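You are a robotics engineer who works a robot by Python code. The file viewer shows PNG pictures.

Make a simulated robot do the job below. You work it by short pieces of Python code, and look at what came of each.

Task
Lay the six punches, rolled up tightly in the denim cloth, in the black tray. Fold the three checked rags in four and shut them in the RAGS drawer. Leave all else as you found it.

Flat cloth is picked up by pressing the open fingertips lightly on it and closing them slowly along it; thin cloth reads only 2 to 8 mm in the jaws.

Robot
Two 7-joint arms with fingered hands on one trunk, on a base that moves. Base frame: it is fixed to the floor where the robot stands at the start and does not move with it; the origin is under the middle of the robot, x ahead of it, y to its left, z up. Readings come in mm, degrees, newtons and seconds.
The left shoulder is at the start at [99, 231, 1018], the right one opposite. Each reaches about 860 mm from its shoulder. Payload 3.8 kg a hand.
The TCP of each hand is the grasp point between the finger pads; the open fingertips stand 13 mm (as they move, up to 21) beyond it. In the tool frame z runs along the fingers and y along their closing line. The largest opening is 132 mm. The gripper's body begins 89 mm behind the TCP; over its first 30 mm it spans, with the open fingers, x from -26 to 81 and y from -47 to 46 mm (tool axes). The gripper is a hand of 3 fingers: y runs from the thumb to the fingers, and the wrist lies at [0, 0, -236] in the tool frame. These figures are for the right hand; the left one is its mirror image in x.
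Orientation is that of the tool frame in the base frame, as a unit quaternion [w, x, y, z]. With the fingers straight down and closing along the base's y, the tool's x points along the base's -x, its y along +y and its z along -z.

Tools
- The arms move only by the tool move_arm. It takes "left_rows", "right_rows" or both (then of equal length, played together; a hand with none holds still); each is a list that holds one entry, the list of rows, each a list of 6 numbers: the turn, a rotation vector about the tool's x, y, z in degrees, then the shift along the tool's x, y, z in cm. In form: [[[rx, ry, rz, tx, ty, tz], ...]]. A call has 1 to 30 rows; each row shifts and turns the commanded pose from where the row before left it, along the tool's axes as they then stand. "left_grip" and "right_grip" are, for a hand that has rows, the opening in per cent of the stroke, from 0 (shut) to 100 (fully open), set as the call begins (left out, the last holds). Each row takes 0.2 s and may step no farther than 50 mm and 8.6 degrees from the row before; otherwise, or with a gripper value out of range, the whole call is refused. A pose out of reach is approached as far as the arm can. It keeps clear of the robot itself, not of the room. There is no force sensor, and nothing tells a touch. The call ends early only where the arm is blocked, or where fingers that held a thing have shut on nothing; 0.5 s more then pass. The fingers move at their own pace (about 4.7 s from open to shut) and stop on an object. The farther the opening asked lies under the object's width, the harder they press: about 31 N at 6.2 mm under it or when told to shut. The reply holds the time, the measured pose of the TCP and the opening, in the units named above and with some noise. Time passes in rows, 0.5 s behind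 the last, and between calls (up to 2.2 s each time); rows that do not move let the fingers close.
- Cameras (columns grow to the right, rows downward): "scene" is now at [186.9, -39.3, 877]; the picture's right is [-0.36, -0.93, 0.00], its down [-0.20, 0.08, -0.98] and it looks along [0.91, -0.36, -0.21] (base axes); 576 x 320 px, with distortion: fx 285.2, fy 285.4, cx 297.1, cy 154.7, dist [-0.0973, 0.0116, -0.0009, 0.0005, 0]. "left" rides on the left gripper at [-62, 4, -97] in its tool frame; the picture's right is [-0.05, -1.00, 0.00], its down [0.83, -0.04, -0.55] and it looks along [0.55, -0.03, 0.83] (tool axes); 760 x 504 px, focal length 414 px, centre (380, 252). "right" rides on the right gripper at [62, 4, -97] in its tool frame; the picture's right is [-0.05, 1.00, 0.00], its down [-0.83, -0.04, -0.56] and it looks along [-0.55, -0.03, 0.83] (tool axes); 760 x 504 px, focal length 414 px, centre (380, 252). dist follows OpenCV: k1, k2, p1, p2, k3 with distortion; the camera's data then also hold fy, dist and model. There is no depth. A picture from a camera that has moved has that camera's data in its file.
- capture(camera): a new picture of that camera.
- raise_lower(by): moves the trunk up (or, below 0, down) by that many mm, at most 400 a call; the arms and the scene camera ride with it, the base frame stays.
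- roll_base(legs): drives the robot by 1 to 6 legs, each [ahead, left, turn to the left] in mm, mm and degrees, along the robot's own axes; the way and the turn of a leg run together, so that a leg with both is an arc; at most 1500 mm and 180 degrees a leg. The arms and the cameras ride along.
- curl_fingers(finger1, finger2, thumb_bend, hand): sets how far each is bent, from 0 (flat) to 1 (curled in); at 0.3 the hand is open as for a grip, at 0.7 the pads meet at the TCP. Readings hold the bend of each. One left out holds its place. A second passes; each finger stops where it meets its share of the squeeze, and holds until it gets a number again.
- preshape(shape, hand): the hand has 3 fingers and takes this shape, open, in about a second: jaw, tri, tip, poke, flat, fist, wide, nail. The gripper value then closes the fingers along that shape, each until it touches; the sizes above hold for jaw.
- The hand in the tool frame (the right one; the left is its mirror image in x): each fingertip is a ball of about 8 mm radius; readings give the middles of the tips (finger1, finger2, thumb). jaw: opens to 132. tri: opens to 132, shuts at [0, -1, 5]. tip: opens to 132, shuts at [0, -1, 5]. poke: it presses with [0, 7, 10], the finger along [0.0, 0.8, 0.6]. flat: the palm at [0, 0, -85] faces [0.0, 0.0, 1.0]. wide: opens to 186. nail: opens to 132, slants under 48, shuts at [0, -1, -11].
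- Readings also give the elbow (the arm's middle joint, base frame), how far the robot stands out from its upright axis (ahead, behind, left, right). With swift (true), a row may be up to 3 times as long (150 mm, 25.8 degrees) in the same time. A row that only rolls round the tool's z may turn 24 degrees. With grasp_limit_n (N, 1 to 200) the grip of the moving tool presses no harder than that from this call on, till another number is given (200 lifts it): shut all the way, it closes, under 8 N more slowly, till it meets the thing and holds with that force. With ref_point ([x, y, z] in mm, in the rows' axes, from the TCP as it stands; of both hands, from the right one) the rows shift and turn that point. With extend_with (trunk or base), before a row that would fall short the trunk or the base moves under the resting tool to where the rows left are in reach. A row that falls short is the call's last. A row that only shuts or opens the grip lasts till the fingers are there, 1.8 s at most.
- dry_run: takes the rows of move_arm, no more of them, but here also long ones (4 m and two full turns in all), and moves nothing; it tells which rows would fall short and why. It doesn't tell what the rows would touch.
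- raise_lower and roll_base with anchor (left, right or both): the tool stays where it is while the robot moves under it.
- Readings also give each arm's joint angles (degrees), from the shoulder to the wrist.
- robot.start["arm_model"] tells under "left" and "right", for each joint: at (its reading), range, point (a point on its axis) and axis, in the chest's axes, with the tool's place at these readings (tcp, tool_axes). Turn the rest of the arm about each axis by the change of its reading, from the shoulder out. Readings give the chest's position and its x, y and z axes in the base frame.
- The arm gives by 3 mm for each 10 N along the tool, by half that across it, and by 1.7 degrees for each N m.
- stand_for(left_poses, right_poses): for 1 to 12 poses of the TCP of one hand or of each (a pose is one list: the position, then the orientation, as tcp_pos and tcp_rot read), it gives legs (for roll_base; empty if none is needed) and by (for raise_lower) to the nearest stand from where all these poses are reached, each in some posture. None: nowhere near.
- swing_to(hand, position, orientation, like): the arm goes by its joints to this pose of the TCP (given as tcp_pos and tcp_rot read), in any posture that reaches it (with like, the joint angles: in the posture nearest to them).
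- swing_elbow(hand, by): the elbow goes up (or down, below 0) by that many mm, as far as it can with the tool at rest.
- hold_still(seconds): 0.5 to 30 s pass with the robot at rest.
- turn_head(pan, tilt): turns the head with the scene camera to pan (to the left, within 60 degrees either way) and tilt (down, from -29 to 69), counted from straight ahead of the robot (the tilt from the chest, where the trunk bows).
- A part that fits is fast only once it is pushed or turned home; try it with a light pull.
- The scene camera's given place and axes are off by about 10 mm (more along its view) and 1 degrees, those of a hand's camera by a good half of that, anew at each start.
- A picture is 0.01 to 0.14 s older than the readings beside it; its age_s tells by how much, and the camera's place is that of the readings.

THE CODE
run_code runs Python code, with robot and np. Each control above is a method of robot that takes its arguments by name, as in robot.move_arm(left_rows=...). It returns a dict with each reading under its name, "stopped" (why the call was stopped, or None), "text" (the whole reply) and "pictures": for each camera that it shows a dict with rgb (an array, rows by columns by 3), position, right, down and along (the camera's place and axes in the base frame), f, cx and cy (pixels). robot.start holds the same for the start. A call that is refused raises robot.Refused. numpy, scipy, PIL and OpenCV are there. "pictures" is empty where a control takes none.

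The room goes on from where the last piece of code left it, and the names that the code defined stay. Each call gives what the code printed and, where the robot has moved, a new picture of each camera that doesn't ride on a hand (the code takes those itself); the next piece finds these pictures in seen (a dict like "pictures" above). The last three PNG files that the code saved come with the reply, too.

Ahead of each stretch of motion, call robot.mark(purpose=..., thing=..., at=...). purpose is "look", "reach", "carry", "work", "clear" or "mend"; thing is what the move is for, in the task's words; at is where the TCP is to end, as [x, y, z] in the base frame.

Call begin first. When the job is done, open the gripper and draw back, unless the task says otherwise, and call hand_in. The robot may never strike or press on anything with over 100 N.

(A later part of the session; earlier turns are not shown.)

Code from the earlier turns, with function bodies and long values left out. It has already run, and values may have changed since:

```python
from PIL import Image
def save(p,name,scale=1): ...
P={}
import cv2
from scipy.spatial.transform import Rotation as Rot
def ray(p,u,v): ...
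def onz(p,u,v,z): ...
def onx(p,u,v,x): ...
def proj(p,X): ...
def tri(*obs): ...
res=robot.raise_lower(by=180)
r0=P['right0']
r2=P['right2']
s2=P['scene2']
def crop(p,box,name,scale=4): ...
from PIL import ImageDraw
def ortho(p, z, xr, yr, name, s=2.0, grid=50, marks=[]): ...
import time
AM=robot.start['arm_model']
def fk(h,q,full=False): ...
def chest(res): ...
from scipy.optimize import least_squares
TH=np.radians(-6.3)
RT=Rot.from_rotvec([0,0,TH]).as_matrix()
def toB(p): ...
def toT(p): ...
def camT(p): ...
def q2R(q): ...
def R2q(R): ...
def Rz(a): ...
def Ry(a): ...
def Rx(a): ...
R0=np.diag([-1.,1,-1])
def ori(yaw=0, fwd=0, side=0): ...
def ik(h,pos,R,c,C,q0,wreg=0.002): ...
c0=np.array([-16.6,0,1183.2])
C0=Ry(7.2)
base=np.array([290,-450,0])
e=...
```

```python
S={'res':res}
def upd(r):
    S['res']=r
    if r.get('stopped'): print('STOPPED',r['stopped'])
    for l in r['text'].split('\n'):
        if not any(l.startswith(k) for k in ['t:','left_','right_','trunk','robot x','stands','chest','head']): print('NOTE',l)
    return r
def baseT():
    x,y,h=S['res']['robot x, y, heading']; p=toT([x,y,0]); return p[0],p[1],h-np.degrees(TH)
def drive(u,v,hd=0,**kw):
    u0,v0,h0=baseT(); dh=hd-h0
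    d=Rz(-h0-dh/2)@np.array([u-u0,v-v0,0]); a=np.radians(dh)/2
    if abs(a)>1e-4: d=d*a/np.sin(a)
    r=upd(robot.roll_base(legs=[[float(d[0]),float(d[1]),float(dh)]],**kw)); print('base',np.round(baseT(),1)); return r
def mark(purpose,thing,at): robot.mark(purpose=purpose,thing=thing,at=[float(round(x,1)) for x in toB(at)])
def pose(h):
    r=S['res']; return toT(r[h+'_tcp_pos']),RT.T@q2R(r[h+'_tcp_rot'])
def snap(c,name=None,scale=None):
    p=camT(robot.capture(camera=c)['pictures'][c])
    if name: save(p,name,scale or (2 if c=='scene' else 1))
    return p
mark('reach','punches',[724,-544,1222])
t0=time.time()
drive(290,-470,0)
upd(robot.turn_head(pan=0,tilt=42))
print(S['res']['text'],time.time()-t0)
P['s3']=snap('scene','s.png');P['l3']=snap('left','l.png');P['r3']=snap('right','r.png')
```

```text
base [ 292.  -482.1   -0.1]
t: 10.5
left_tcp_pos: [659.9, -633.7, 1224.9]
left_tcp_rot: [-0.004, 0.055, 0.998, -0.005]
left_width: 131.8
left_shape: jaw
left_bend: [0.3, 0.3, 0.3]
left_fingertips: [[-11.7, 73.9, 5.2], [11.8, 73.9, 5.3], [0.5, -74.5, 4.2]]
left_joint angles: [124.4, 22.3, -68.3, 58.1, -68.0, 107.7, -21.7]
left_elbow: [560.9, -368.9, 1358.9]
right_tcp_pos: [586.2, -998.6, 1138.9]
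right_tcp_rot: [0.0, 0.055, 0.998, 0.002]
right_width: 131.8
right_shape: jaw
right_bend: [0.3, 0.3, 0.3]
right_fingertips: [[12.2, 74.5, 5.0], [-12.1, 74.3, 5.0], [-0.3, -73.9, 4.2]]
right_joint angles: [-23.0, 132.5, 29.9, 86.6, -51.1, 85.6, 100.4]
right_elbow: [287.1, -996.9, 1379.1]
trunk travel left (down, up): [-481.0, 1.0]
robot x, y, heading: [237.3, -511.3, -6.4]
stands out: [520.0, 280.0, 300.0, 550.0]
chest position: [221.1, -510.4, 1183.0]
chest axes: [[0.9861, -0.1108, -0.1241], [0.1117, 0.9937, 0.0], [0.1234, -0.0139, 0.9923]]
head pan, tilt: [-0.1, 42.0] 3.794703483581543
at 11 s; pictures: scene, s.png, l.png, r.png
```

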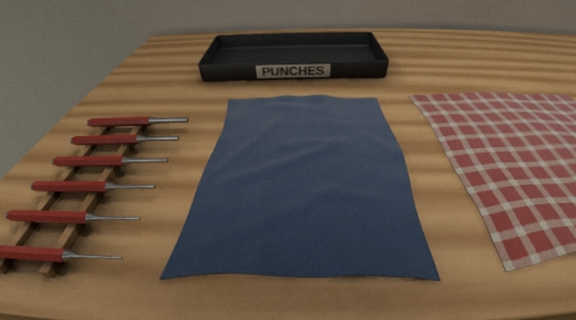

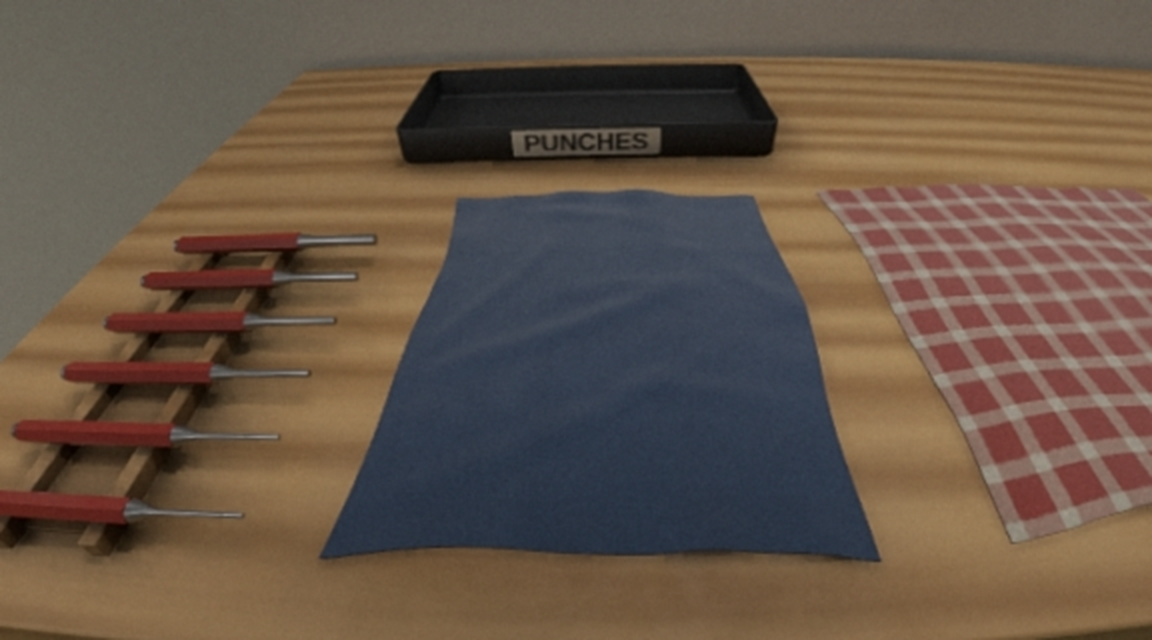

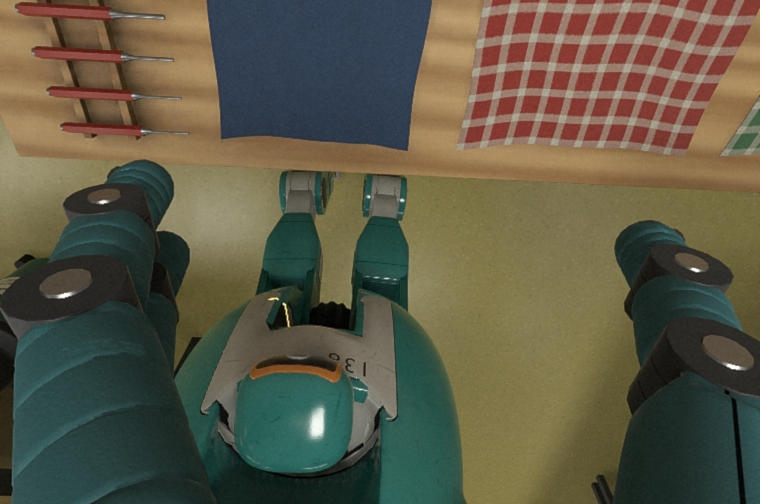

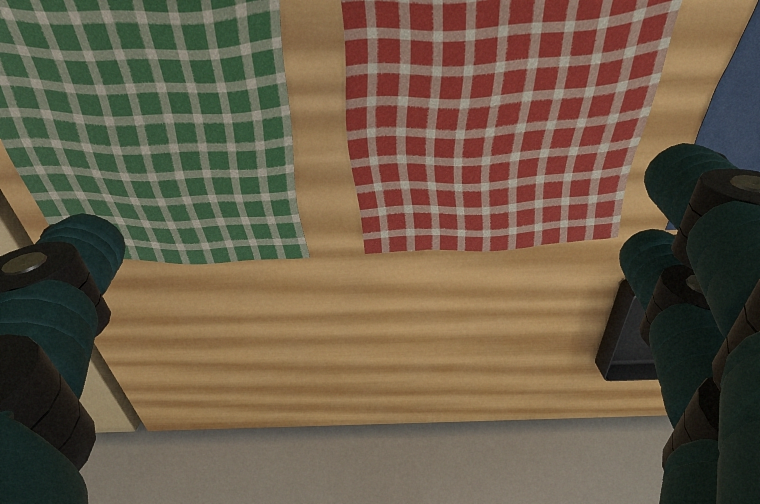

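```python
from scipy.spatial.transform import Slerp
CMD={}
def sync(h): CMD[h]=pose(h)
sync('left');sync('right')
def rows_from(h,poses):
    p,R=CMD[h]; rows=[]
    for p2,R2 in poses:
        rv=np.degrees(Rot.from_matrix(R.T@R2).as_rotvec()); t=R.T@(np.array(p2)-p)/10
        rows.append([float(x) for x in np.r_[rv,t]]); p,R=np.array(p2,float),R2
    return rows
def seg(a,b,step=40,astep=8,n=None):
    (p,R),(p2,R2)=a,b; p2=np.array(p2,float)
    rv=Rot.from_matrix(R.T@R2).as_rotvec()
    if n is None: n=max(1,int(np.ceil(np.linalg.norm(p2-p)/step-1e-6)),int(np.ceil(np.degrees(np.linalg.norm(rv))/astep-1e-6)))
    return [(p+(p2-p)*k/n,R@Rot.from_rotvec(rv*k/n).as_matrix()) for k in range(1,n+1)]
def path(h,wps,step=40,astep=8):
    cur=CMD[h]; out=[]
    for w in wps:
        R=cur[1] if w[1] is None else w[1]
        st=w[2] if len(w)>2 else step
        out+=seg(cur,(w[0],R),st,astep); cur=out[-1]
    return out
def bez(h,ctrl,R=None,step=40,astep=8,ease=True,start=None,n=None):
    p0,Ra=start or CMD[h]; R=Ra if R is None else R
    cp=np.array([p0]+[np.array(c,float) for c in ctrl]); ts=np.linspace(0,1,200)
    def B(t):
        q=cp.copy()
        while len(q)>1: q=q[:-1]*(1-t)+q[1:]*t
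        return q[0]
    pts=np.array([B(t) for t in ts]); L=np.r_[0,np.cumsum(np.linalg.norm(np.diff(pts,axis=0),axis=1))]
    rv=Rot.from_matrix(Ra.T@R).as_rotvec(); k=1.3 if ease else 1
    if n is None: n=max(1,int(np.ceil(k*L[-1]/step)),int(np.ceil(k*np.degrees(np.linalg.norm(rv))/astep)))
    out=[]
    for i in range(1,n+1):
        s=i/n
        if ease: s=0.5*s+0.5*(0.5-0.5*np.cos(np.pi*s))
        p=np.array([np.interp(s*L[-1],L,pts[:,j]) for j in range(3)]) if L[-1]>1e-6 else p0
        out.append((p,Ra@Rot.from_rotvec(rv*s).as_matrix()))
    return out
def rep(h):
    p,R=pose(h); r=S['res']
    e=np.degrees(Rot.from_matrix(R@CMD[h][1].T).as_rotvec())
    print(h,'at',p,'err',p-CMD[h][0],'rot err',e,'w',r[h+'_width'],'q',np.round(r[h+'_joint angles']).astype(int).tolist())
def go(L=None,R=None,lg=None,rg=None,dry=False,quiet=False,**kw):
    a={}
    n=max(len(L or []),len(R or []))
    if L is not None: L=L+[(L[-1] if L else CMD['left'])]*(n-len(L))
    if R is not None: R=R+[(R[-1] if R else CMD['right'])]*(n-len(R))
    for i in range(0,n,30):
        a={}
        if L is not None: a['left_rows']=[rows_from('left',L[i:i+30])]
        if R is not None: a['right_rows']=[rows_from('right',R[i:i+30])]
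        if dry:
            print(robot.dry_run(**a)['text']); return
        if lg is not None: a['left_grip']=float(np.clip(lg/132*100,0,100))
        if rg is not None: a['right_grip']=float(np.clip(rg/132*100,0,100))
        r=upd(robot.move_arm(**a,**kw))
        if L is not None: CMD['left']=L[i:i+30][-1]
        if R is not None: CMD['right']=R[i:i+30][-1]
        if r.get('stopped'): break
    if not quiet:
        if L is not None: rep('left')
        if R is not None: rep('right')
    return r
def hold(h,n=1): return [CMD[h]]*n
r2T=camT(r2);r0T=camT(r0)
print(tri((r2T,529,362),(P['s3'],87,123)))
for uv0,uv2,uvl in [((467,336),(440,224.5),(189,133.5))]:
    print(tri((r0T,*uv0),(r2T,*uv2)),tri((r2T,*uv2),(P['l3'],*uvl)))
print(tri((r2T,410,207),(P['l3'],221,139)),tri((r2T,193,192.5),(P['l3'],408,150.5)))
L=bez('left',[[620,-260,1100],[625,-203,900]],ori(90))
go(L=L,dry=True)
```

```text
(array([ 873.7, -133.4,  779.8]), [6.3, 6.3])
(array([ 617.2, -318.7,  820.8]), [0.1, 0.1]) (array([ 614.2, -326.3,  820.2]), [7.9, 7.9])
(array([ 603.2, -359.5,  803.2]), [6.5, 6.5]) (array([ 600. , -603.2,  805.4]), [2.2, 2.2])
every row is in reach
left fingertips at the last pose, as now bent (base frame): [[527.0, -250.0, 895.0], [524.0, -274.0, 895.0], [674.0, -278.0, 896.0]]
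at 11 s; pictures: scene
```

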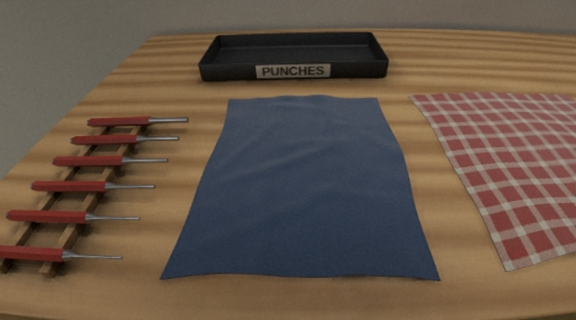

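```python
mark('reach','punch 1',[617,-205,890])
L=bez('left',[[620,-240,1080],[617,-205,890]],ori(90))
go(L=L,lg=30)
print(S['res']['left_fingertips'],S['res']['left_bend'],S['res']['chest position'],S['res']['left_elbow'])
P['l4']=snap('left','l.png',1.6)
```

```text
NOTE left joints allow a turn about the tool's z of: [230.0, -100.0]
left at [ 617.  -204.8  890. ] err [0.  0.2 0. ] rot err [-0.1  0.2 -0. ] w 28.1 q [84, 84, -92, 131, -96, 68, 65]
[[-11.8, 23.3, 6.2], [12.0, 22.6, 5.6], [0.1, -24.0, 4.5]] [0.61, 0.61, 0.61] [220.2, -510.3, 1183.5] [478.0, -21.1, 1244.0]
at 14 s; pictures: scene, l.png
```

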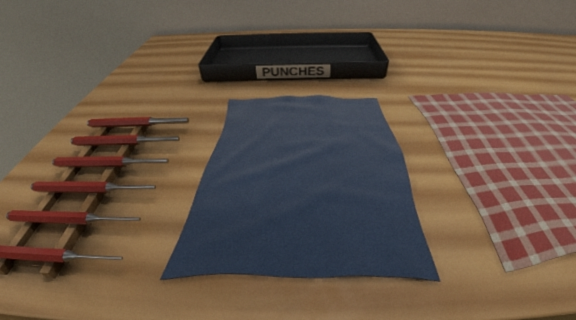

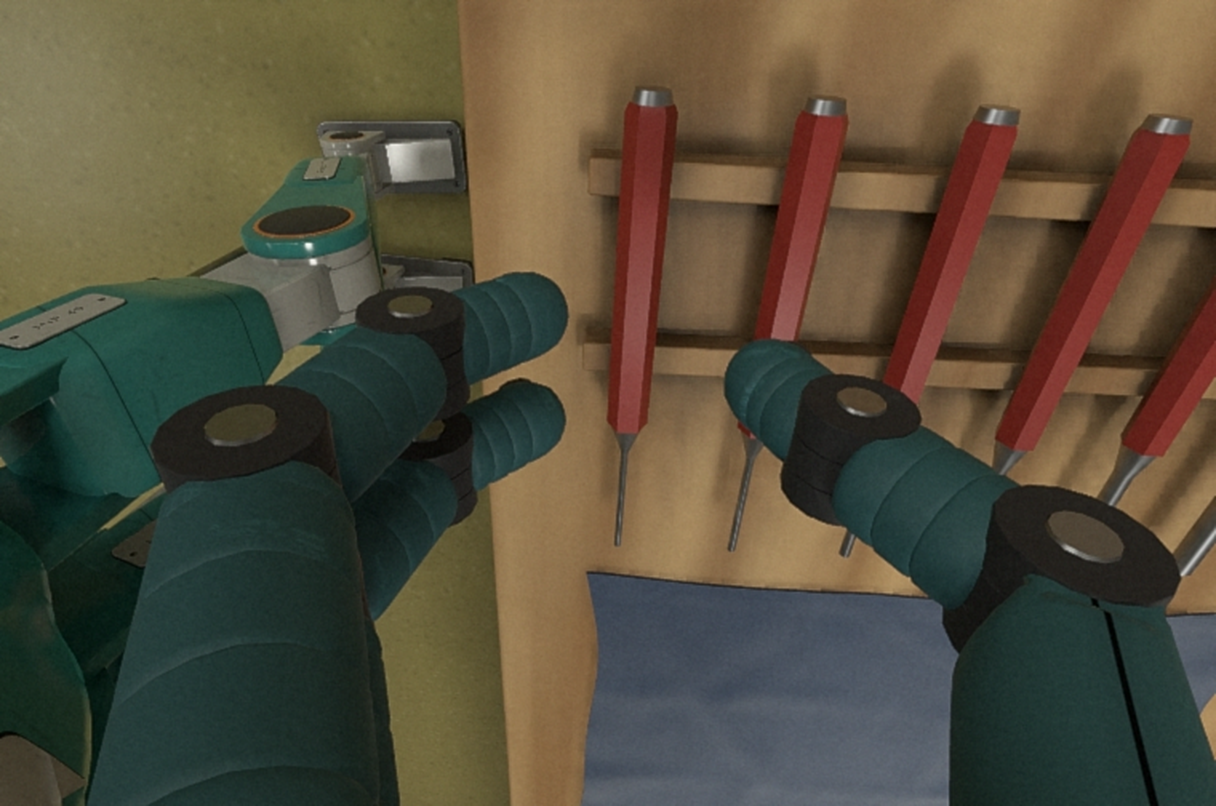

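```python
l4=P['l4']
def camTool(p,h):
    pos,R=pose(h); q=dict(p)
    q['position']=R.T@(p['position']-pos)
    for k in ['right','down','along']: q[k]=R.T@p[k]
    return q
ct=camTool(l4,'left'); print(ct['position'])
print(proj(ct,S['res']['left_fingertips'])*1.6)
for n,uv,x in [('f1 dip',(410,306),-22),('f1 pip',(240,424),-23),('th dip',(861,402),-10),('th pip',(1085,537),-12)]:
    print(n,onx(ct,uv[0]/1.6,uv[1]/1.6,x))
l3=P['l3']
for a,b in [((619,545),(189,133.5)),((732,550),(182,98)),((845,555),(174,58)),((588,572),(221,139)),((628,433),(143,131.5))]:
    print(tri((l4,a[0]/1.6,a[1]/1.6),(l3,*b)))
ortho(l4,822,(560,900),(-380,-120),'a.png',3.5,10)
im=Image.fromarray(l4['rgb']).crop((260,30,660,360)).resize((1200,990),Image.BICUBIC);d=ImageDraw.Draw(im)
for t in S['res']['left_fingertips']:
    uv=proj(ct,t)[0]; rr=8*413.5/((np.array(t)-ct['position'])@ct['along'])*3; u,v=(uv+0.5-[260,30])*3
    d.ellipse([u-rr,v-rr,u+rr,v+rr],outline=(255,255,0))
im.save('b.png')
```

```text
[-61.4   4.  -96.9]
[[480.  304.1]
 [490.2 420.4]
 [745.7 380.9]]
f1 dip [-22.   28.4 -16.6]
f1 pip [-23.   37.1 -45.6]
th dip [-10.  -35.5 -16.6]
th pip [-12.  -50.6 -45. ]
(array([ 618.3, -328.9,  810.6]), [8.4, 8.4])
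(array([ 660.8, -328.3,  811.2]), [8.6, 8.6])
(array([ 703.6, -327.8,  811.5]), [8.3, 8.3])
(array([ 607.4, -361.9,  794.8]), [8.2, 8.2])
(array([ 618.4, -274. ,  813.3]), [7.9, 7.9])
at 14 s; pictures: a.png, b.png
```

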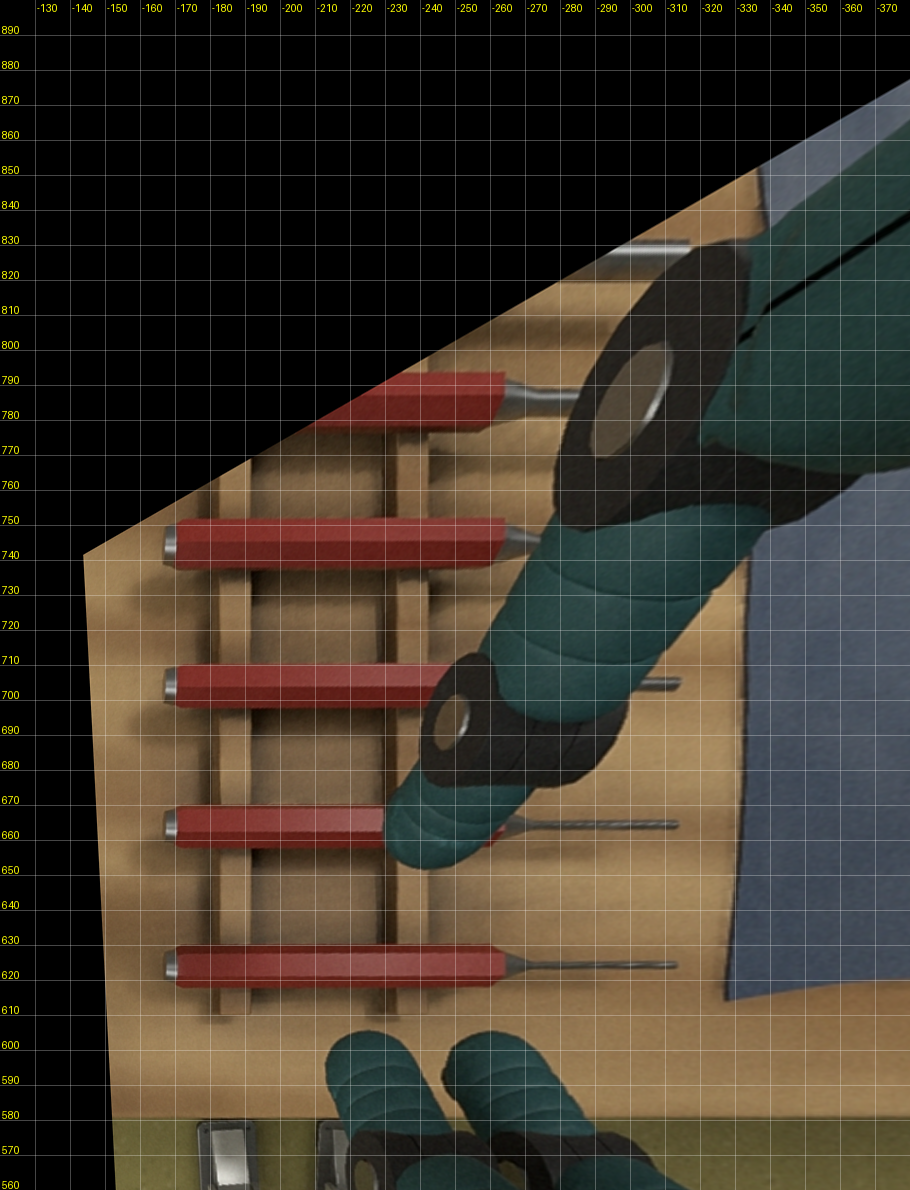

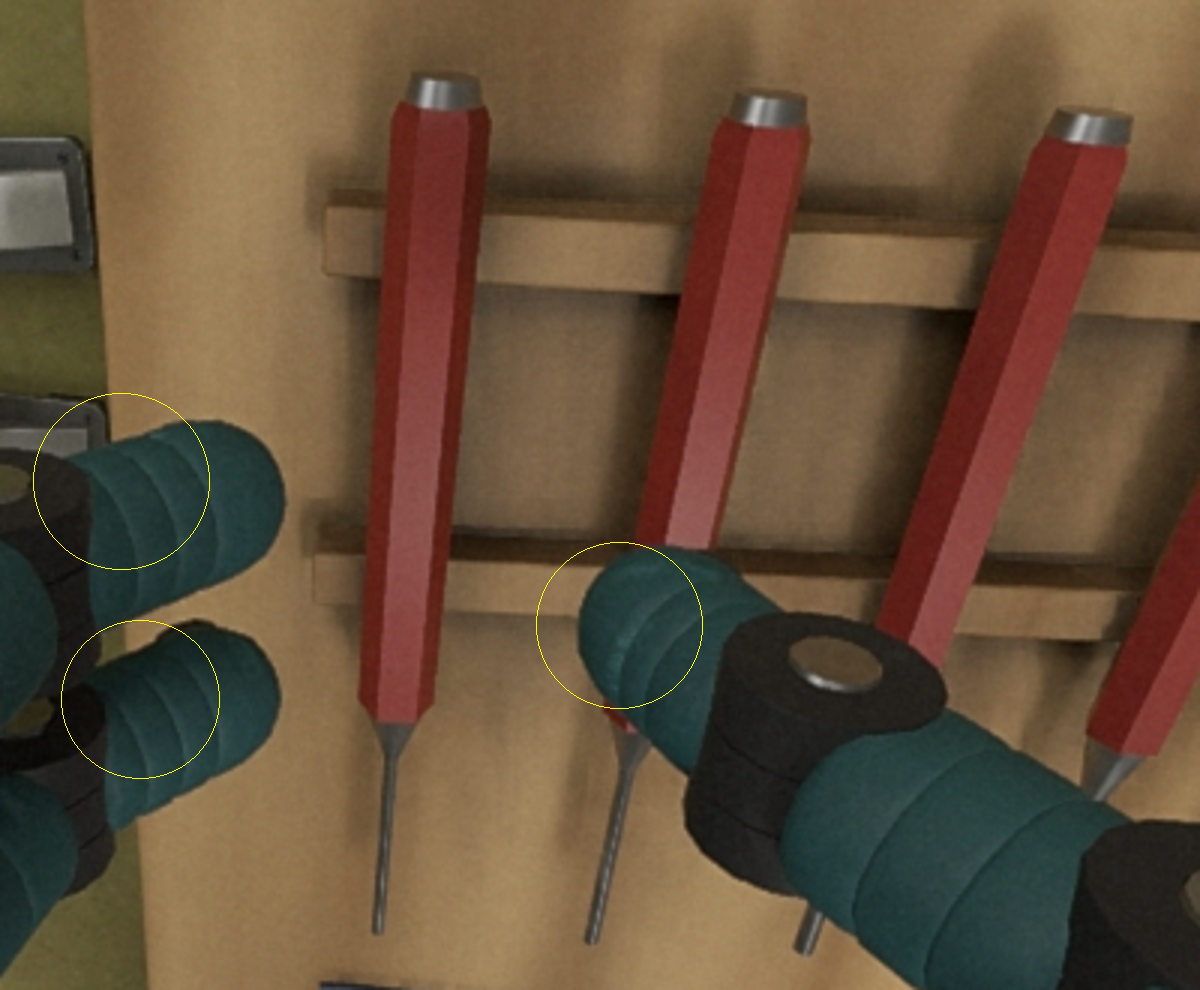

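```python
r_=robot.capture(camera='left'); print(r_['left_fingertips'],r_['left_width'])
def zoomgrid(p,box,scale,name=None,g=10):
    im=Image.fromarray(p['rgb']).crop(box); im=im.resize((im.width*scale,im.height*scale),Image.BICUBIC); d=ImageDraw.Draw(im,'RGBA')
    for x in range(int(np.ceil(box[0]/g)*g),box[2],g):
        X=(x-box[0]+0.5)*scale; d.line([(X,0),(X,im.height)],fill=(255,255,255,50)); d.text((X+2,2),str(x),fill=(255,255,0))
    for y in range(int(np.ceil(box[1]/g)*g),box[3],g):
        Y=(y-box[1]+0.5)*scale; d.line([(0,Y),(im.width,Y)],fill=(255,255,255,50)); d.text((2,Y+2),str(y),fill=(255,255,0))
    if name: im.save(name)
    return im
def tealmask(rgb):
    a=rgb.astype(float); return ((a[...,2]+a[...,1])/2-a[...,0])/(a.sum(2)+20)
def fitball(p,c,r,a0,a1):
    m=cv2.GaussianBlur(tealmask(p['rgb']),(0,0),0.8); c=np.array(c,float)
    from scipy.ndimage import map_coordinates
    for it in range(3):
        pts=[]
        for a in np.radians(np.linspace(a0,a1,25)):
            rs=np.arange(r-8,r+8,0.25); xs=c[0]+rs*np.cos(a); ys=c[1]+rs*np.sin(a)
            v=map_coordinates(m,[ys,xs],order=1); k=np.argmin(np.gradient(v)); pts.append((xs[k],ys[k]))
        pts=np.array(pts)
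        s=least_squares(lambda x:np.linalg.norm(pts-x[:2],axis=1)-x[2],np.r_[c,r],loss='soft_l1',f_scale=0.5); c=s.x[:2]; r=s.x[2]
    return c,r,np.abs(s.fun).mean(),pts
B={}
B['l4']=[fitball(l4,(329,195),26,-100,50),fitball(l4,(329,262),24,-60,50),fitball(l4,(480,239),26,150,260)]
B['l0']=[fitball(P['left0'],(143,190),30,-130,20),fitball(P['left0'],(160,260),28,-70,30),fitball(P['left0'],(645,250),30,160,290)]
B['r0']=[fitball(P['right2'],(680,178),33,140,280),fitball(P['right2'],(650,258),29,140,260),fitball(P['right2'],(90,246),33,-110,30)]
for k,v in B.items(): print(k,[(b[0].round(1),round(b[1],1),round(b[2],2)) for b in v])
l0=dict(P['left0']); R_=q2R(robot.start['left_tcp_rot']); 
def camTool2(p,pos,R):
    q=dict(p); q['position']=R.T@(p['position']-np.array(pos))
    for k in ['right','down','along']: q[k]=R.T@p[k]
    return q
cl=camTool2(P['left0'],robot.start['left_tcp_pos'],R_); cr=camTool2(P['right0'],robot.start['right_tcp_pos'],q2R(robot.start['right_tcp_rot']))
print(cl['position'],cr['position'])
print(proj(cl,robot.start['left_fingertips']),proj(ct,S['res']['left_fingertips']),proj(cr,robot.start['right_fingertips']))
```

```text
Traceback (most recent call last):
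  File "code13", line 1, in <module>
    r_=robot.capture(camera='left'); print(r_['left_fingertips'],r_['left_width'])
                                           ~~^^^^^^^^^^^^^^^^^^^
KeyError: 'left_fingertips'
at 14 s; pictures: none, as the robot has not moved
```

```python
print(r_.keys(), r_['text'])
def zoomgrid(p,box,scale,name=None,g=10):
    im=Image.fromarray(p['rgb']).crop(box); im=im.resize((im.width*scale,im.height*scale),Image.BICUBIC); d=ImageDraw.Draw(im,'RGBA')
    for x in range(int(np.ceil(box[0]/g)*g),box[2],g):
        X=(x-box[0]+0.5)*scale; d.line([(X,0),(X,im.height)],fill=(255,255,255,50)); d.text((X+2,2),str(x),fill=(255,255,0))
    for y in range(int(np.ceil(box[1]/g)*g),box[3],g):
        Y=(y-box[1]+0.5)*scale; d.line([(0,Y),(im.width,Y)],fill=(255,255,255,50)); d.text((2,Y+2),str(y),fill=(255,255,0))
    if name: im.save(name)
    return im
def tealmask(rgb):
    a=rgb.astype(float); return ((a[...,2]+a[...,1])/2-a[...,0])/(a.sum(2)+20)
def fitball(p,c,r,a0,a1):
    m=cv2.GaussianBlur(tealmask(p['rgb']),(0,0),0.8); c=np.array(c,float)
    from scipy.ndimage import map_coordinates
    for it in range(3):
        pts=[]
        for a in np.radians(np.linspace(a0,a1,25)):
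            rs=np.arange(r-8,r+8,0.25); xs=c[0]+rs*np.cos(a); ys=c[1]+rs*np.sin(a)
            v=map_coordinates(m,[ys,xs],order=1); k=np.argmin(np.gradient(v)); pts.append((xs[k],ys[k]))
        pts=np.array(pts)
        s=least_squares(lambda x:np.linalg.norm(pts-x[:2],axis=1)-x[2],np.r_[c,r],loss='soft_l1',f_scale=0.5); c=s.x[:2]; r=s.x[2]
    return c,r,np.abs(s.fun).mean(),pts
B={}
B['l4']=[fitball(l4,(329,195),26,-100,50),fitball(l4,(329,262),24,-60,50),fitball(l4,(480,239),26,150,260)]
B['l0']=[fitball(P['left0'],(143,190),30,-130,20),fitball(P['left0'],(160,260),28,-70,30),fitball(P['left0'],(645,250),30,160,290)]
B['r0']=[fitball(P['right2'],(680,178),33,140,280),fitball(P['right2'],(650,258),29,140,260),fitball(P['right2'],(90,246),33,-110,30)]
for k,v in B.items(): print(k,[(b[0].round(1),round(b[1],1),round(b[2],2)) for b in v])
l0=dict(P['left0']); R_=q2R(robot.start['left_tcp_rot']); 
def camTool2(p,pos,R):
    q=dict(p); q['position']=R.T@(p['position']-np.array(pos))
    for k in ['right','down','along']: q[k]=R.T@p[k]
    return q
cl=camTool2(P['left0'],robot.start['left_tcp_pos'],R_); cr=camTool2(P['right0'],robot.start['right_tcp_pos'],q2R(robot.start['right_tcp_rot']))
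print(cl['position'],cr['position'])
print(proj(cl,robot.start['left_fingertips']),proj(ct,S['res']['left_fingertips']),proj(cr,robot.start['right_fingertips']))
save(r_['pictures']['left'],'l.png')
```

```text
dict_keys(['stopped', 'text', 'taken', 'pictures']) taken
l4 [(array([327.5, 196.6]), np.float64(26.2), np.float64(0.16)), (array([328.7, 262.3]), np.float64(23.1), np.float64(0.18)), (array([482.7, 239.8]), np.float64(29.5), np.float64(0.27))]
l0 [(array([142.1, 190.9]), np.float64(30.8), np.float64(0.3)), (array([164.9, 255.9]), np.float64(24.7), np.float64(0.19)), (array([646.4, 251.6]), np.float64(30.7), np.float64(0.5))]
r0 [(array([681.8, 180.8]), np.float64(35.8), np.float64(0.81)), (array([648.5, 259.8]), np.float64(28.3), np.float64(0.28)), (array([ 87.5, 250. ]), np.float64(35.3), np.float64(0.68))]
[-61.8   2.8 -96.8] [ 62.5   2.7 -97.5]
[[104.7 184.5]
 [129.8 256.7]
 [633.2 248.5]] [[300.  190.1]
 [306.4 262.7]
 [466.1 238.1]] [[657.8 183.6]
 [631.3 258.1]
 [131.9 248.1]]
at 14 s; pictures: l.png
```

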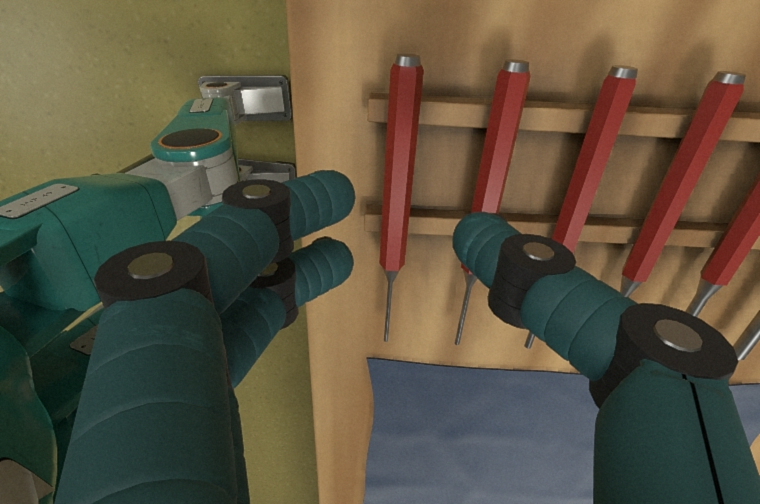

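```python
V={'r0':('right',camT(P['right0'])),'r2':('right',camT(P['right2'])),'r3':('right',P['r3']),'l3':('left',P['l3']),'l4':('left',P['l4']),'s2':('scene',camT(P['scene2'])),'s3':('scene',P['s3'])}
def h2(u,v,s=2): return ((u+0.5)/s-0.5,(v+0.5)/s-0.5)
OBS={
'NL':{'r0':(422.5,308.5),'r2':(409.5,207),'l3':(221,138.5),'l4':(367,357),'s2':h2(705,474),'s3':h2(320,558)},
'NR':{'r0':(105.5,292),'r2':(192.5,192.5),'l3':(408,150),'s2':h2(868,423),'s3':h2(881,561)},
'FL':{'r2':(386,383.5),'s2':h2(582,381),'s3':h2(457,198)},
'FR':{'r0':(178,495),'r2':(226.5,376.5),'s2':h2(712,355),'s3':h2(753,196)},
'T1':{'r0':(466.5,335),'r2':(439.5,223.5),'l3':(189,133.5),'l4':(386.5,340.5),'s2':h2(668,467),'s3':h2(243,515)},
'T2':{'r0':(457.5,372.3),'r2':(434.3,255),'l3':(182,98),'l4':(457,344),'s2':h2(647,449),'s3':h2(280,437)},
'T3':{'r0':(450,405),'r2':(430,283.5),'l3':(174,58),'l4':(528,347),'s2':h2(626,433),'s3':h2(310,373)},
'T4':{'r0':(443,433.7),'r2':(426.3,310),'l3':(165,17),'s2':h2(607,419),'s3':h2(336,320)},
'T5':{'r0':(437,459),'r2':(422.5,334),'s2':h2(591,405),'s3':h2(357,276)},
'T6':{'r0':(432,481.3),'r2':(419,356),'s2':h2(576,393),'s3':h2(376,239)},
'B1':{'r2':(577,230.5),'l3':(60.5,127),'l4':(408,56)},
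'B2':{'r0':(645.5,379.5),'r2':(566,261.5),'l3':(46.5,92),'l4':(516.5,62)},
'B3':{'r0':(626,412.5),'r2':(555.5,290),'l3':(31,52),'l4':(624,68)},
'B4':{'r0':(608.5,440),'r2':(546,315.5),'l3':(15,9),'l4':(731,73)},
'RNL':{'r2':(136,193.5),'l3':(458,148),'s3':h2(1012,542),'s2':h2(899,410)},
'RFL':{'r2':(191,378),'r3':(618,238),'s3':h2(818,191),'s2':h2(742,347)},
'RFR':{'r3':(365,253.5),'s2':h2(857,324)},
'RNR':{'l3':(686,154),'s2':h2(1009,367)},
}
def adj(p,x):
    A=np.stack([p['right'],p['down'],p['along']],1); q=dict(p)
    q['position']=np.array(p['position'])+A@x[:3]; A2=A@Rot.from_rotvec(np.radians(x[3:6])).as_matrix()
    q['right'],q['down'],q['along']=A2.T
    if len(x)>6:
        q['f']=p['f']*(1+x[6]/100)
        if 'fy' in p: q['fy']=p['fy']*(1+x[6]/100)
    return q
def nomcam(h):
    # average tool-frame camera
    c=dict(cl if h=='left' else cr); c['position']=np.array([-62. if h=='left' else 62.,4,-97]); return c
FT=[('left',B['l0'],robot.start['left_fingertips']),('left',B['l4'],S['res']['left_fingertips']),('right',B['r0'],robot.start['right_fingertips'])]
def bundle(verbose=True):
    names=list(OBS); X0=np.array([tri(*[(V[k][1],*uv) for k,uv in OBS[n].items()])[0] for n in names])
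    cams=['left','right','scene']; vs=list(V)
    def f(x):
        cx={c:x[7*i:7*i+7] for i,c in enumerate(cams)}; dv=x[21:21+6*len(vs)].reshape(-1,6); X=x[21+6*len(vs):].reshape(-1,3); r=[]
        A={k:adj(adj(V[k][1],cx[V[k][0]]),dv[i]) for i,k in enumerate(vs)}
        for n,Xi in zip(names,X):
            for k,uv in OBS[n].items(): r+=list((proj(A[k],Xi)[0]-uv)/0.8)
        for h,bs,tips in FT:
            c=adj(nomcam(h),cx[h])
            for b,t in zip(bs,tips): r+=list((proj(c,t)[0]-b[0])/3)
        for c in cams:
            s=1 if c=='scene' else 0.6; r+=list(cx[c]/np.array([7*s,7*s,12*s,s,s,s,0.7]))
        r+=list((dv/np.array([1.5,1.5,1.5,.2,.2,.2])).ravel())
        return np.array(r)
    s=least_squares(f,np.r_[np.zeros(21+6*len(vs)),X0.ravel()],loss='soft_l1')
    CAL={c:s.x[7*i:7*i+7] for i,c in enumerate(cams)}; X=dict(zip(names,s.x[21+6*len(vs):].reshape(-1,3)))
    if verbose:
        print(CAL,s.cost); print(dict(zip(vs,s.x[21:21+6*len(vs)].reshape(-1,6)))); print(X); print(np.sort(np.abs(s.fun))[-10:])
    return CAL,X
CAL,X3=bundle()
```

```text
{'left': array([-5.5,  0.2, -5.4,  0.2, -0.3, -0.3, -0.1]), 'right': array([ 2.9, -0.3, 12.5,  0.3, -0.3, -0.1,  0.4]), 'scene': array([-4.4,  0.3,  2.9,  0.7, -1. ,  0.6, -0.2])} 26.14925706854151
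{'r0': array([-0.6,  0.9,  0.2, -0.1, -0. ,  0. ]), 'r2': array([ 0.1,  0.1,  0.5,  0. , -0.1, -0. ]), 'r3': array([-0.1, -0.8, -0.1,  0.1, -0. ,  0. ]), 'l3': array([ 0. , -0.5, -0.2,  0.1,  0. , -0.1]), 'l4': array([-2.4,  0.2, -0.7, -0. , -0.1,  0. ]), 's2': array([-0.5,  0.1, -0.4,  0. , -0.1,  0.1]), 's3': array([ 0.3, -0.1,  0.4,  0. ,  0.1, -0. ])}
{'NL': array([ 605.3, -354.5,  799.9]), 'NR': array([ 602.5, -597.1,  800.7]), 'FL': array([ 900.8, -362.6,  805.3]), 'FR': array([ 906.5, -604.4,  800.3]), 'T1': array([ 616.1, -320.9,  815.9]), 'T2': array([ 658.4, -321.2,  816. ]), 'T3': array([ 701.2, -321. ,  815.8]), 'T4': array([ 742.2, -321.2,  816.9]), 'T5': array([ 784.4, -321.1,  817.1]), 'T6': array([ 826.6, -320.9,  817. ]), 'B1': array([ 615.2, -165.4,  817.1]), 'B2': array([ 657.1, -165.2,  817.7]), 'B3': array([ 699.2, -165.2,  818. ]), 'B4': array([ 741.5, -164.9,  817.5]), 'RNL': array([ 608.1, -662.1,  798.8]), 'RFL': array([ 907.1, -656.6,  805. ]), 'RFR': array([ 912.2, -957.5,  806.3]), 'RNR': array([ 618. , -962.2,  802.8])}
[1.3 1.3 1.4 1.4 1.5 1.6 1.7 1.7 2.  2.8]
at 14 s; pictures: none, as the robot has not moved
```

```python
def snap(c,name=None,scale=None):
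    p=adj(camT(robot.capture(camera=c)['pictures'][c]),CAL[c])
    if name: save(p,name,scale or (2 if c=='scene' else 1))
    return p
l4c=adj(P['l4'],CAL['left'])
ortho(l4c,811,(590,800),(-340,-150),'a.png',5,10)
for z in (811,817,822):
    print(z,[onz(l4c,u,v,z) for u,v in [(408,56),(386.5,340.5),(516.5,62),(370,100),(370,121),(365,215),(365,231)]])
```

```text
811 [array([ 618.2, -166.2,  811. ]), array([ 619.3, -325.1,  811. ]), array([ 661.8, -166. ,  811. ]), array([ 603.8, -183.9,  811. ]), array([ 604.1, -192.7,  811. ]), array([ 603.4, -239. ,  811. ]), array([ 603.7, -248.2,  811. ])]
817 [array([ 617.9, -165.3,  817. ]), array([ 618.9, -319. ,  817. ]), array([ 660. , -165.2,  817. ]), array([ 603.9, -182.5,  817. ]), array([ 604.2, -191. ,  817. ]), array([ 603.6, -235.7,  817. ]), array([ 603.8, -244.6,  817. ])]
822 [array([ 617.6, -164.6,  822. ]), array([ 618.6, -313.8,  822. ]), array([ 658.5, -164.5,  822. ]), array([ 604. , -181.3,  822. ]), array([ 604.3, -189.5,  822. ]), array([ 603.7, -233. ,  822. ]), array([ 603.9, -241.6,  822. ])]
at 14 s; pictures: a.png
```

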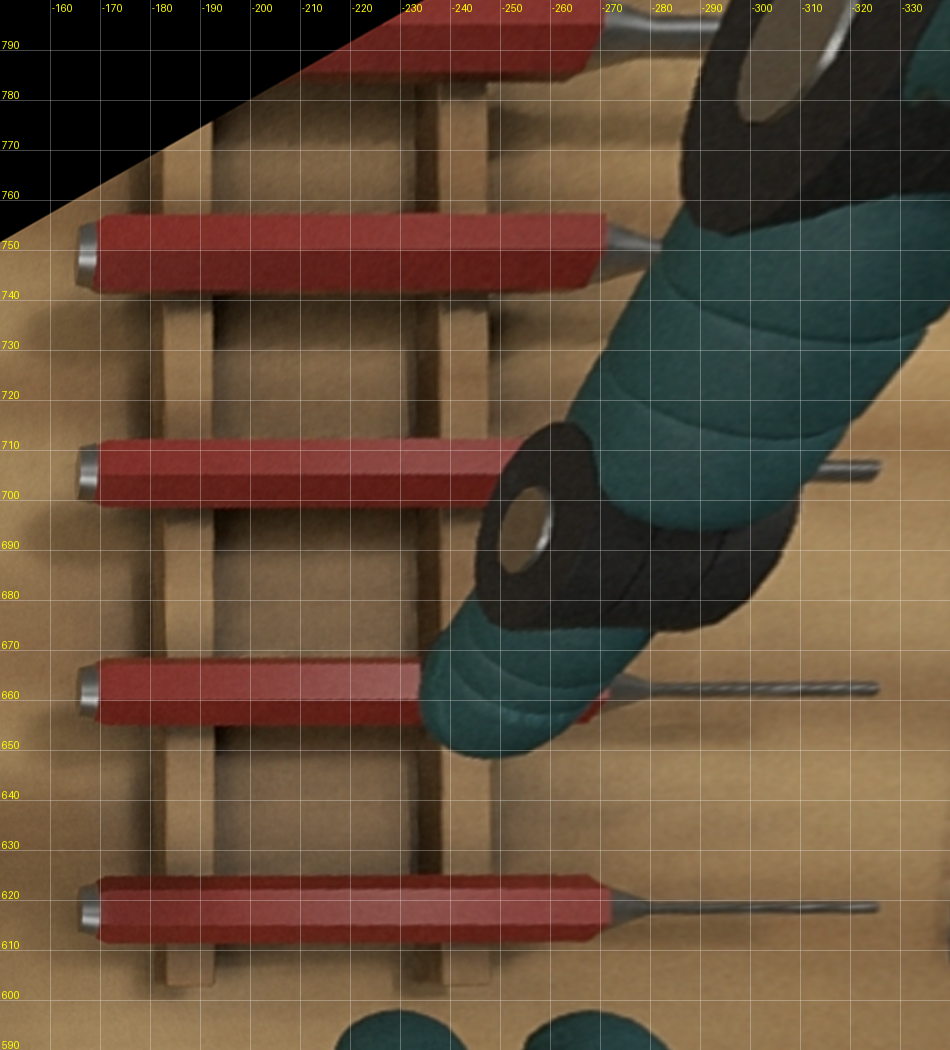

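```python
ZT=799.
mark('reach','punch 1',[618,-216,820])
go(L=path('left',[([618,-216,850],None,25),([618,-216,820],None,12)]))
p=snap('left','l.png')
go(L=hold('left',1),lg=0,grasp_limit_n=15)
print(S['res']['left_fingertips'])
p=snap('left','l2.png')
```

```text
NOTE left joints allow a turn about the tool's z of: [250.0, -100.0]
left at [ 618.1 -215.6  819.8] err [ 0.1  0.4 -0.2] rot err [-0.   0.3 -0.2] w 28.1 q [77, 76, -96, 126, -106, 62, 70]
NOTE left joints allow a turn about the tool's z of: [250.0, -100.0]
left at [ 618.2 -215.5  819.9] err [ 0.2  0.5 -0.1] rot err [-0.   0.2 -0.2] w 2.6 q [77, 76, -96, 126, -106, 62, 70]
[[-11.7, 5.3, 3.2], [11.9, 4.2, 3.2], [-0.3, -3.9, 0.7]]
at 17 s; pictures: scene, l.png, l2.png
```

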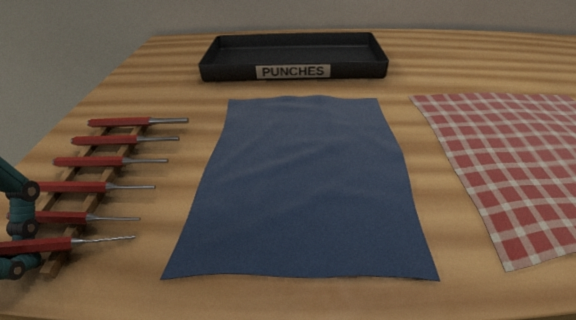

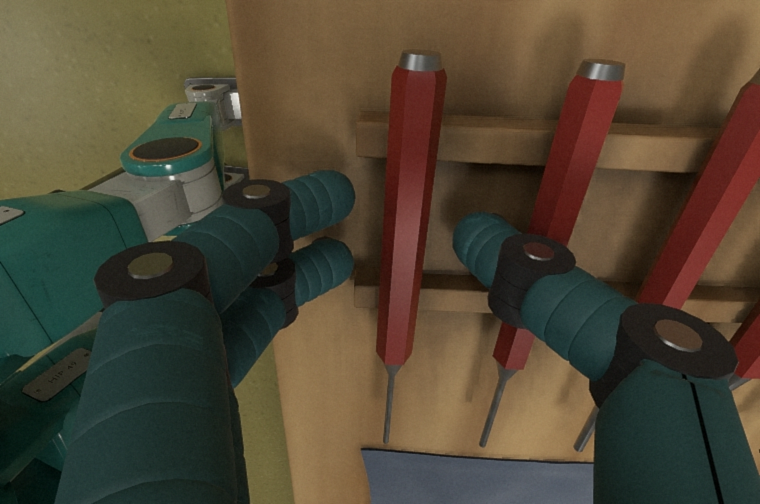

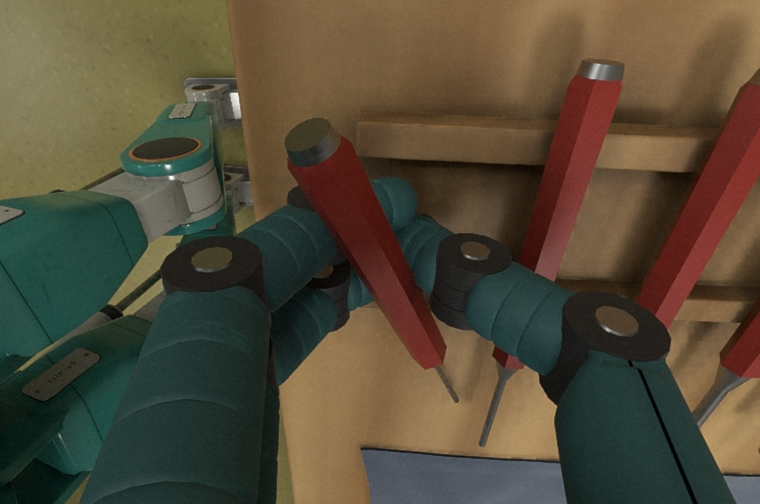

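```python
s=snap('scene'); zoomgrid(s,(0,160,200,300),6,'a.png')
print(tri((p,457,401),(s,134,237)))
o,d=ray(p,312,138)
T=tri((p,457,401),(s,134,237))[0]
for t in range(40,110,5):
    X=o+d*t; print(t,X,np.linalg.norm(X-T).round(1))
```

```text
(array([ 649.5, -310.8,  800. ]), [1.9, 1.9])
40 [ 603.  -164.   883.8] 175.3
45 [ 602.3 -165.6  879.1] 172.0
50 [ 601.5 -167.1  874.5] 168.8
55 [ 600.8 -168.7  869.8] 165.6
60 [ 600.  -170.3  865.1] 162.6
65 [ 599.3 -171.9  860.4] 159.6
70 [ 598.5 -173.4  855.7] 156.8
75 [ 597.7 -175.   851. ] 154.0
80 [ 597.  -176.6  846.3] 151.4
85 [ 596.2 -178.2  841.7] 148.9
90 [ 595.5 -179.7  837. ] 146.5
95 [ 594.7 -181.3  832.3] 144.3
100 [ 594.  -182.9  827.6] 142.2
105 [ 593.2 -184.5  822.9] 140.2
at 17 s; pictures: a.png
```

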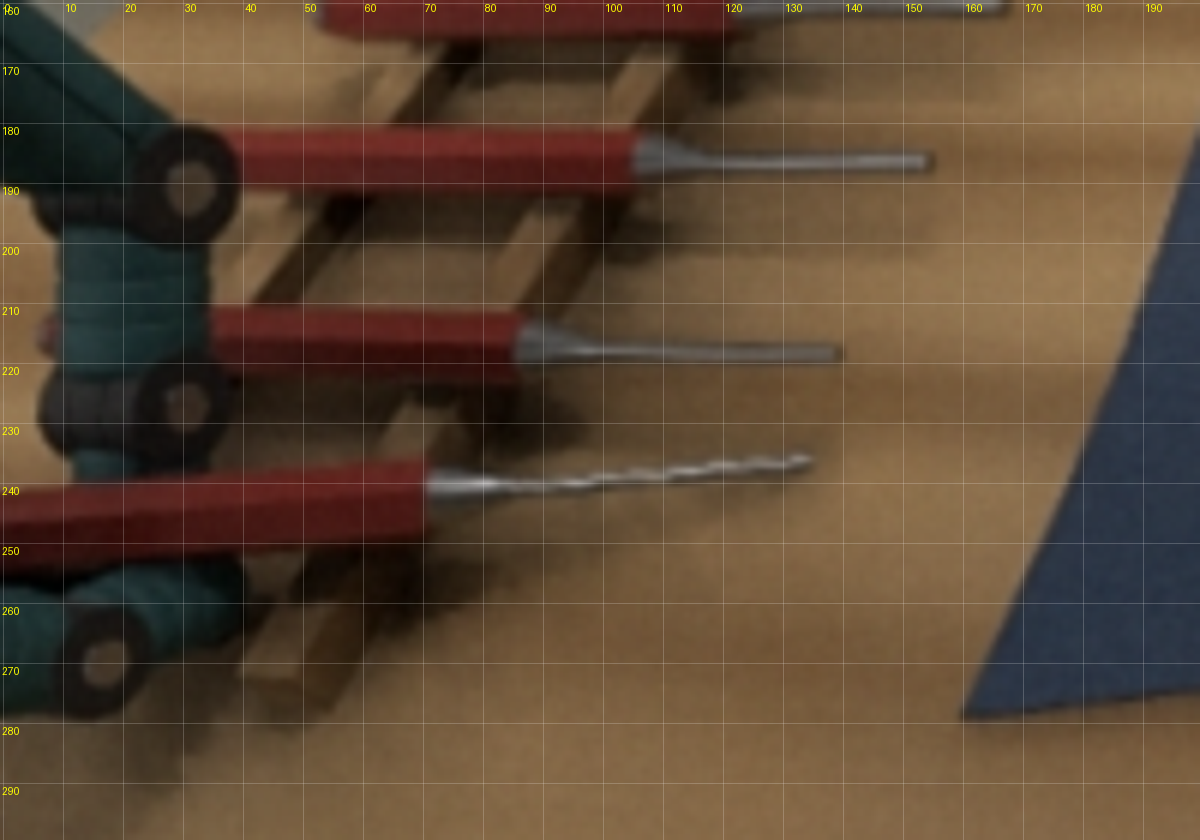

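```python
l5=p
for a,b in [((408,56),(421,54)),((516.5,62),(603,63)),((386.5,340.5),(386.5,443)),((457,344),(482,445)),((367,357),(362,448.5)),((370,100),(357,120)),((370,121),(356,153))]:
    print(tri((l4c,*a),(l5,*b)))
ctl=camTool(l5,'left')
for n,uv,x in [('f1 dip',(256,191),-21),('f1 pip',(150,265),-22),('th dip',(538,251),-9),('th pip',(678,335),-10),('closed f1 pip',(212,260),-22),('th dip',(476,251),-9),('th pip',(617,320),-10)]:
    print(n,onx(ctl,*uv,x))
print(S['res']['left_bend'])
```

```text
(array([ 617.5, -164.5,  823.6]), [0.1, 0.1])
(array([ 659.4, -165. ,  818.8]), [0.0, 0.0])
(array([ 618.9, -316.6,  819.2]), [0.1, 0.1])
(array([ 661. , -319.3,  816.8]), [0.1, 0.1])
(array([ 608.3, -350.8,  801.7]), [0.4, 0.4])
(array([ 603.2, -186.3,  800.3]), [0.4, 0.4])
(array([ 603.6, -193.5,  807.7]), [0.5, 0.5])
f1 dip [-21.   37.  -13.1]
f1 pip [-22.   46.3 -45.2]
th dip [ -9.  -32.5 -14.3]
th pip [-10.  -50.2 -43.6]
closed f1 pip [-22.   36.8 -43. ]
th dip [ -9.  -16.5 -15.7]
th pip [-10.  -40.  -40.1]
[0.72, 0.72, 0.72]
at 17 s; pictures: none, as the robot has not moved
```

```python
mark('mend','punch 1',[623,-216,823.5])
go(L=path('left',[([623,-216,821],None,3)]))
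go(L=path('left',[([623,-216,823.5],None,1)])+[([623,-216,823.5],CMD['left'][1])],lg=19)
print(S['res']['left_fingertips'])
p=snap('left','l2.png')
```

```text
NOTE left joints allow a turn about the tool's z of: [250.0, -100.0]
left at [ 622.6 -215.8  821. ] err [-0.4  0.2  0. ] rot err [-0.   0.3 -0.2] w 1.3 q [77, 76, -96, 126, -105, 62, 69]
NOTE left joints allow a turn about the tool's z of: [240.0, -100.0]
left at [ 622.6 -215.8  823.8] err [-0.4  0.2  0.3] rot err [-0.   0.2 -0.2] w 20.3 q [77, 76, -96, 126, -105, 62, 69]
[[-11.6, 18.3, 5.3], [12.3, 17.5, 4.4], [-0.5, -19.0, 4.4]]
at 20 s; pictures: scene, l2.png
```

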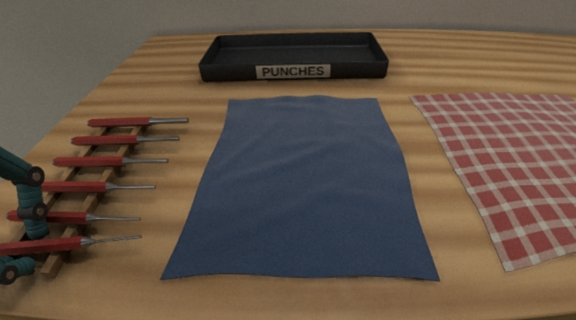

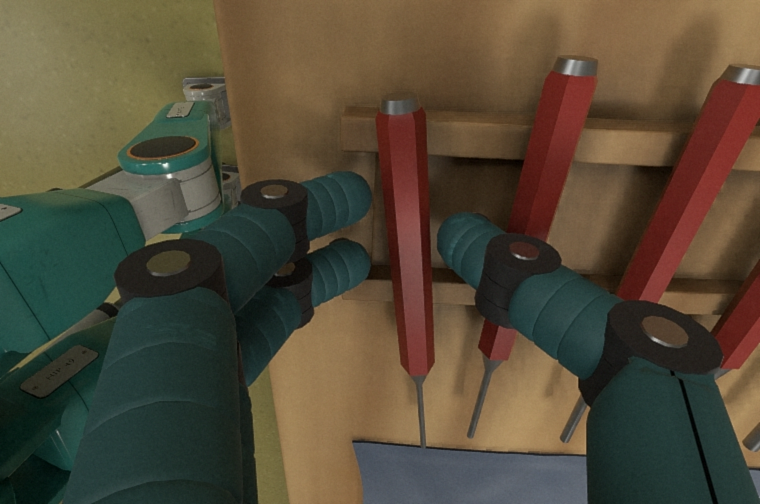

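```python
print(onz(p,398,99,819),onz(p,423,446,818))
mark('mend','punch 1',[623,-216,823.5])
go(L=hold('left',2),lg=5,grasp_limit_n=7)
print(S['res']['left_fingertips'])
p=snap('left','l2.png')
```

```text
[ 618.2 -176.2  819. ] [ 640.7 -326.3  818. ]
NOTE left joints allow a turn about the tool's z of: [240.0, -100.0]
left at [ 622.5 -215.8  823.7] err [-0.5  0.2  0.2] rot err [-0.   0.2 -0.2] w 11.2 q [77, 76, -96, 126, -105, 62, 69]
[[-11.8, 13.3, 4.3], [11.1, 12.4, 4.5], [0.0, -13.7, 4.0]]
at 21 s; pictures: scene, l2.png
```

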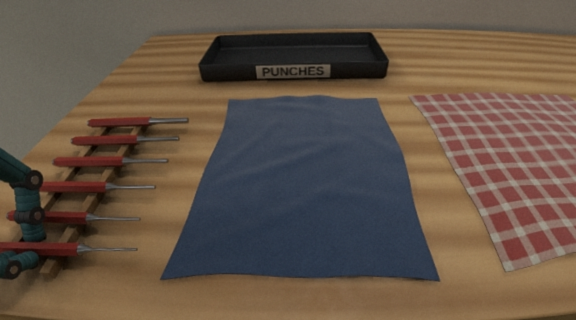

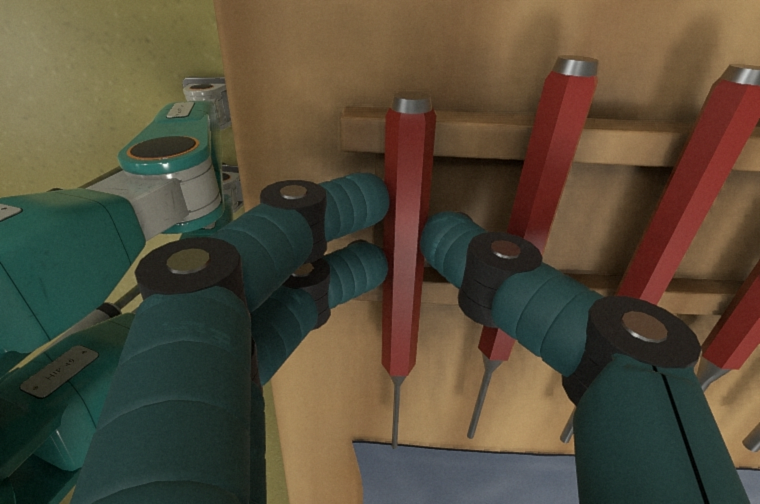

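```python
mark('carry','punch 1',[684,-446,816])
L=path('left',[([623,-216,842],None,7)])
go(L=L,quiet=True); print(S['res']['left_width'])
p=snap('left','l.png')
if S['res']['left_width']>8:
    go(L=bez('left',[[625,-225,875],[684,-440,875],[684,-446,835]],step=35))
    p=snap('left','l2.png')
```

```text
NOTE left joints allow a turn about the tool's z of: [240.0, -100.0]
6.8
at 22 s; pictures: scene, l.png
```

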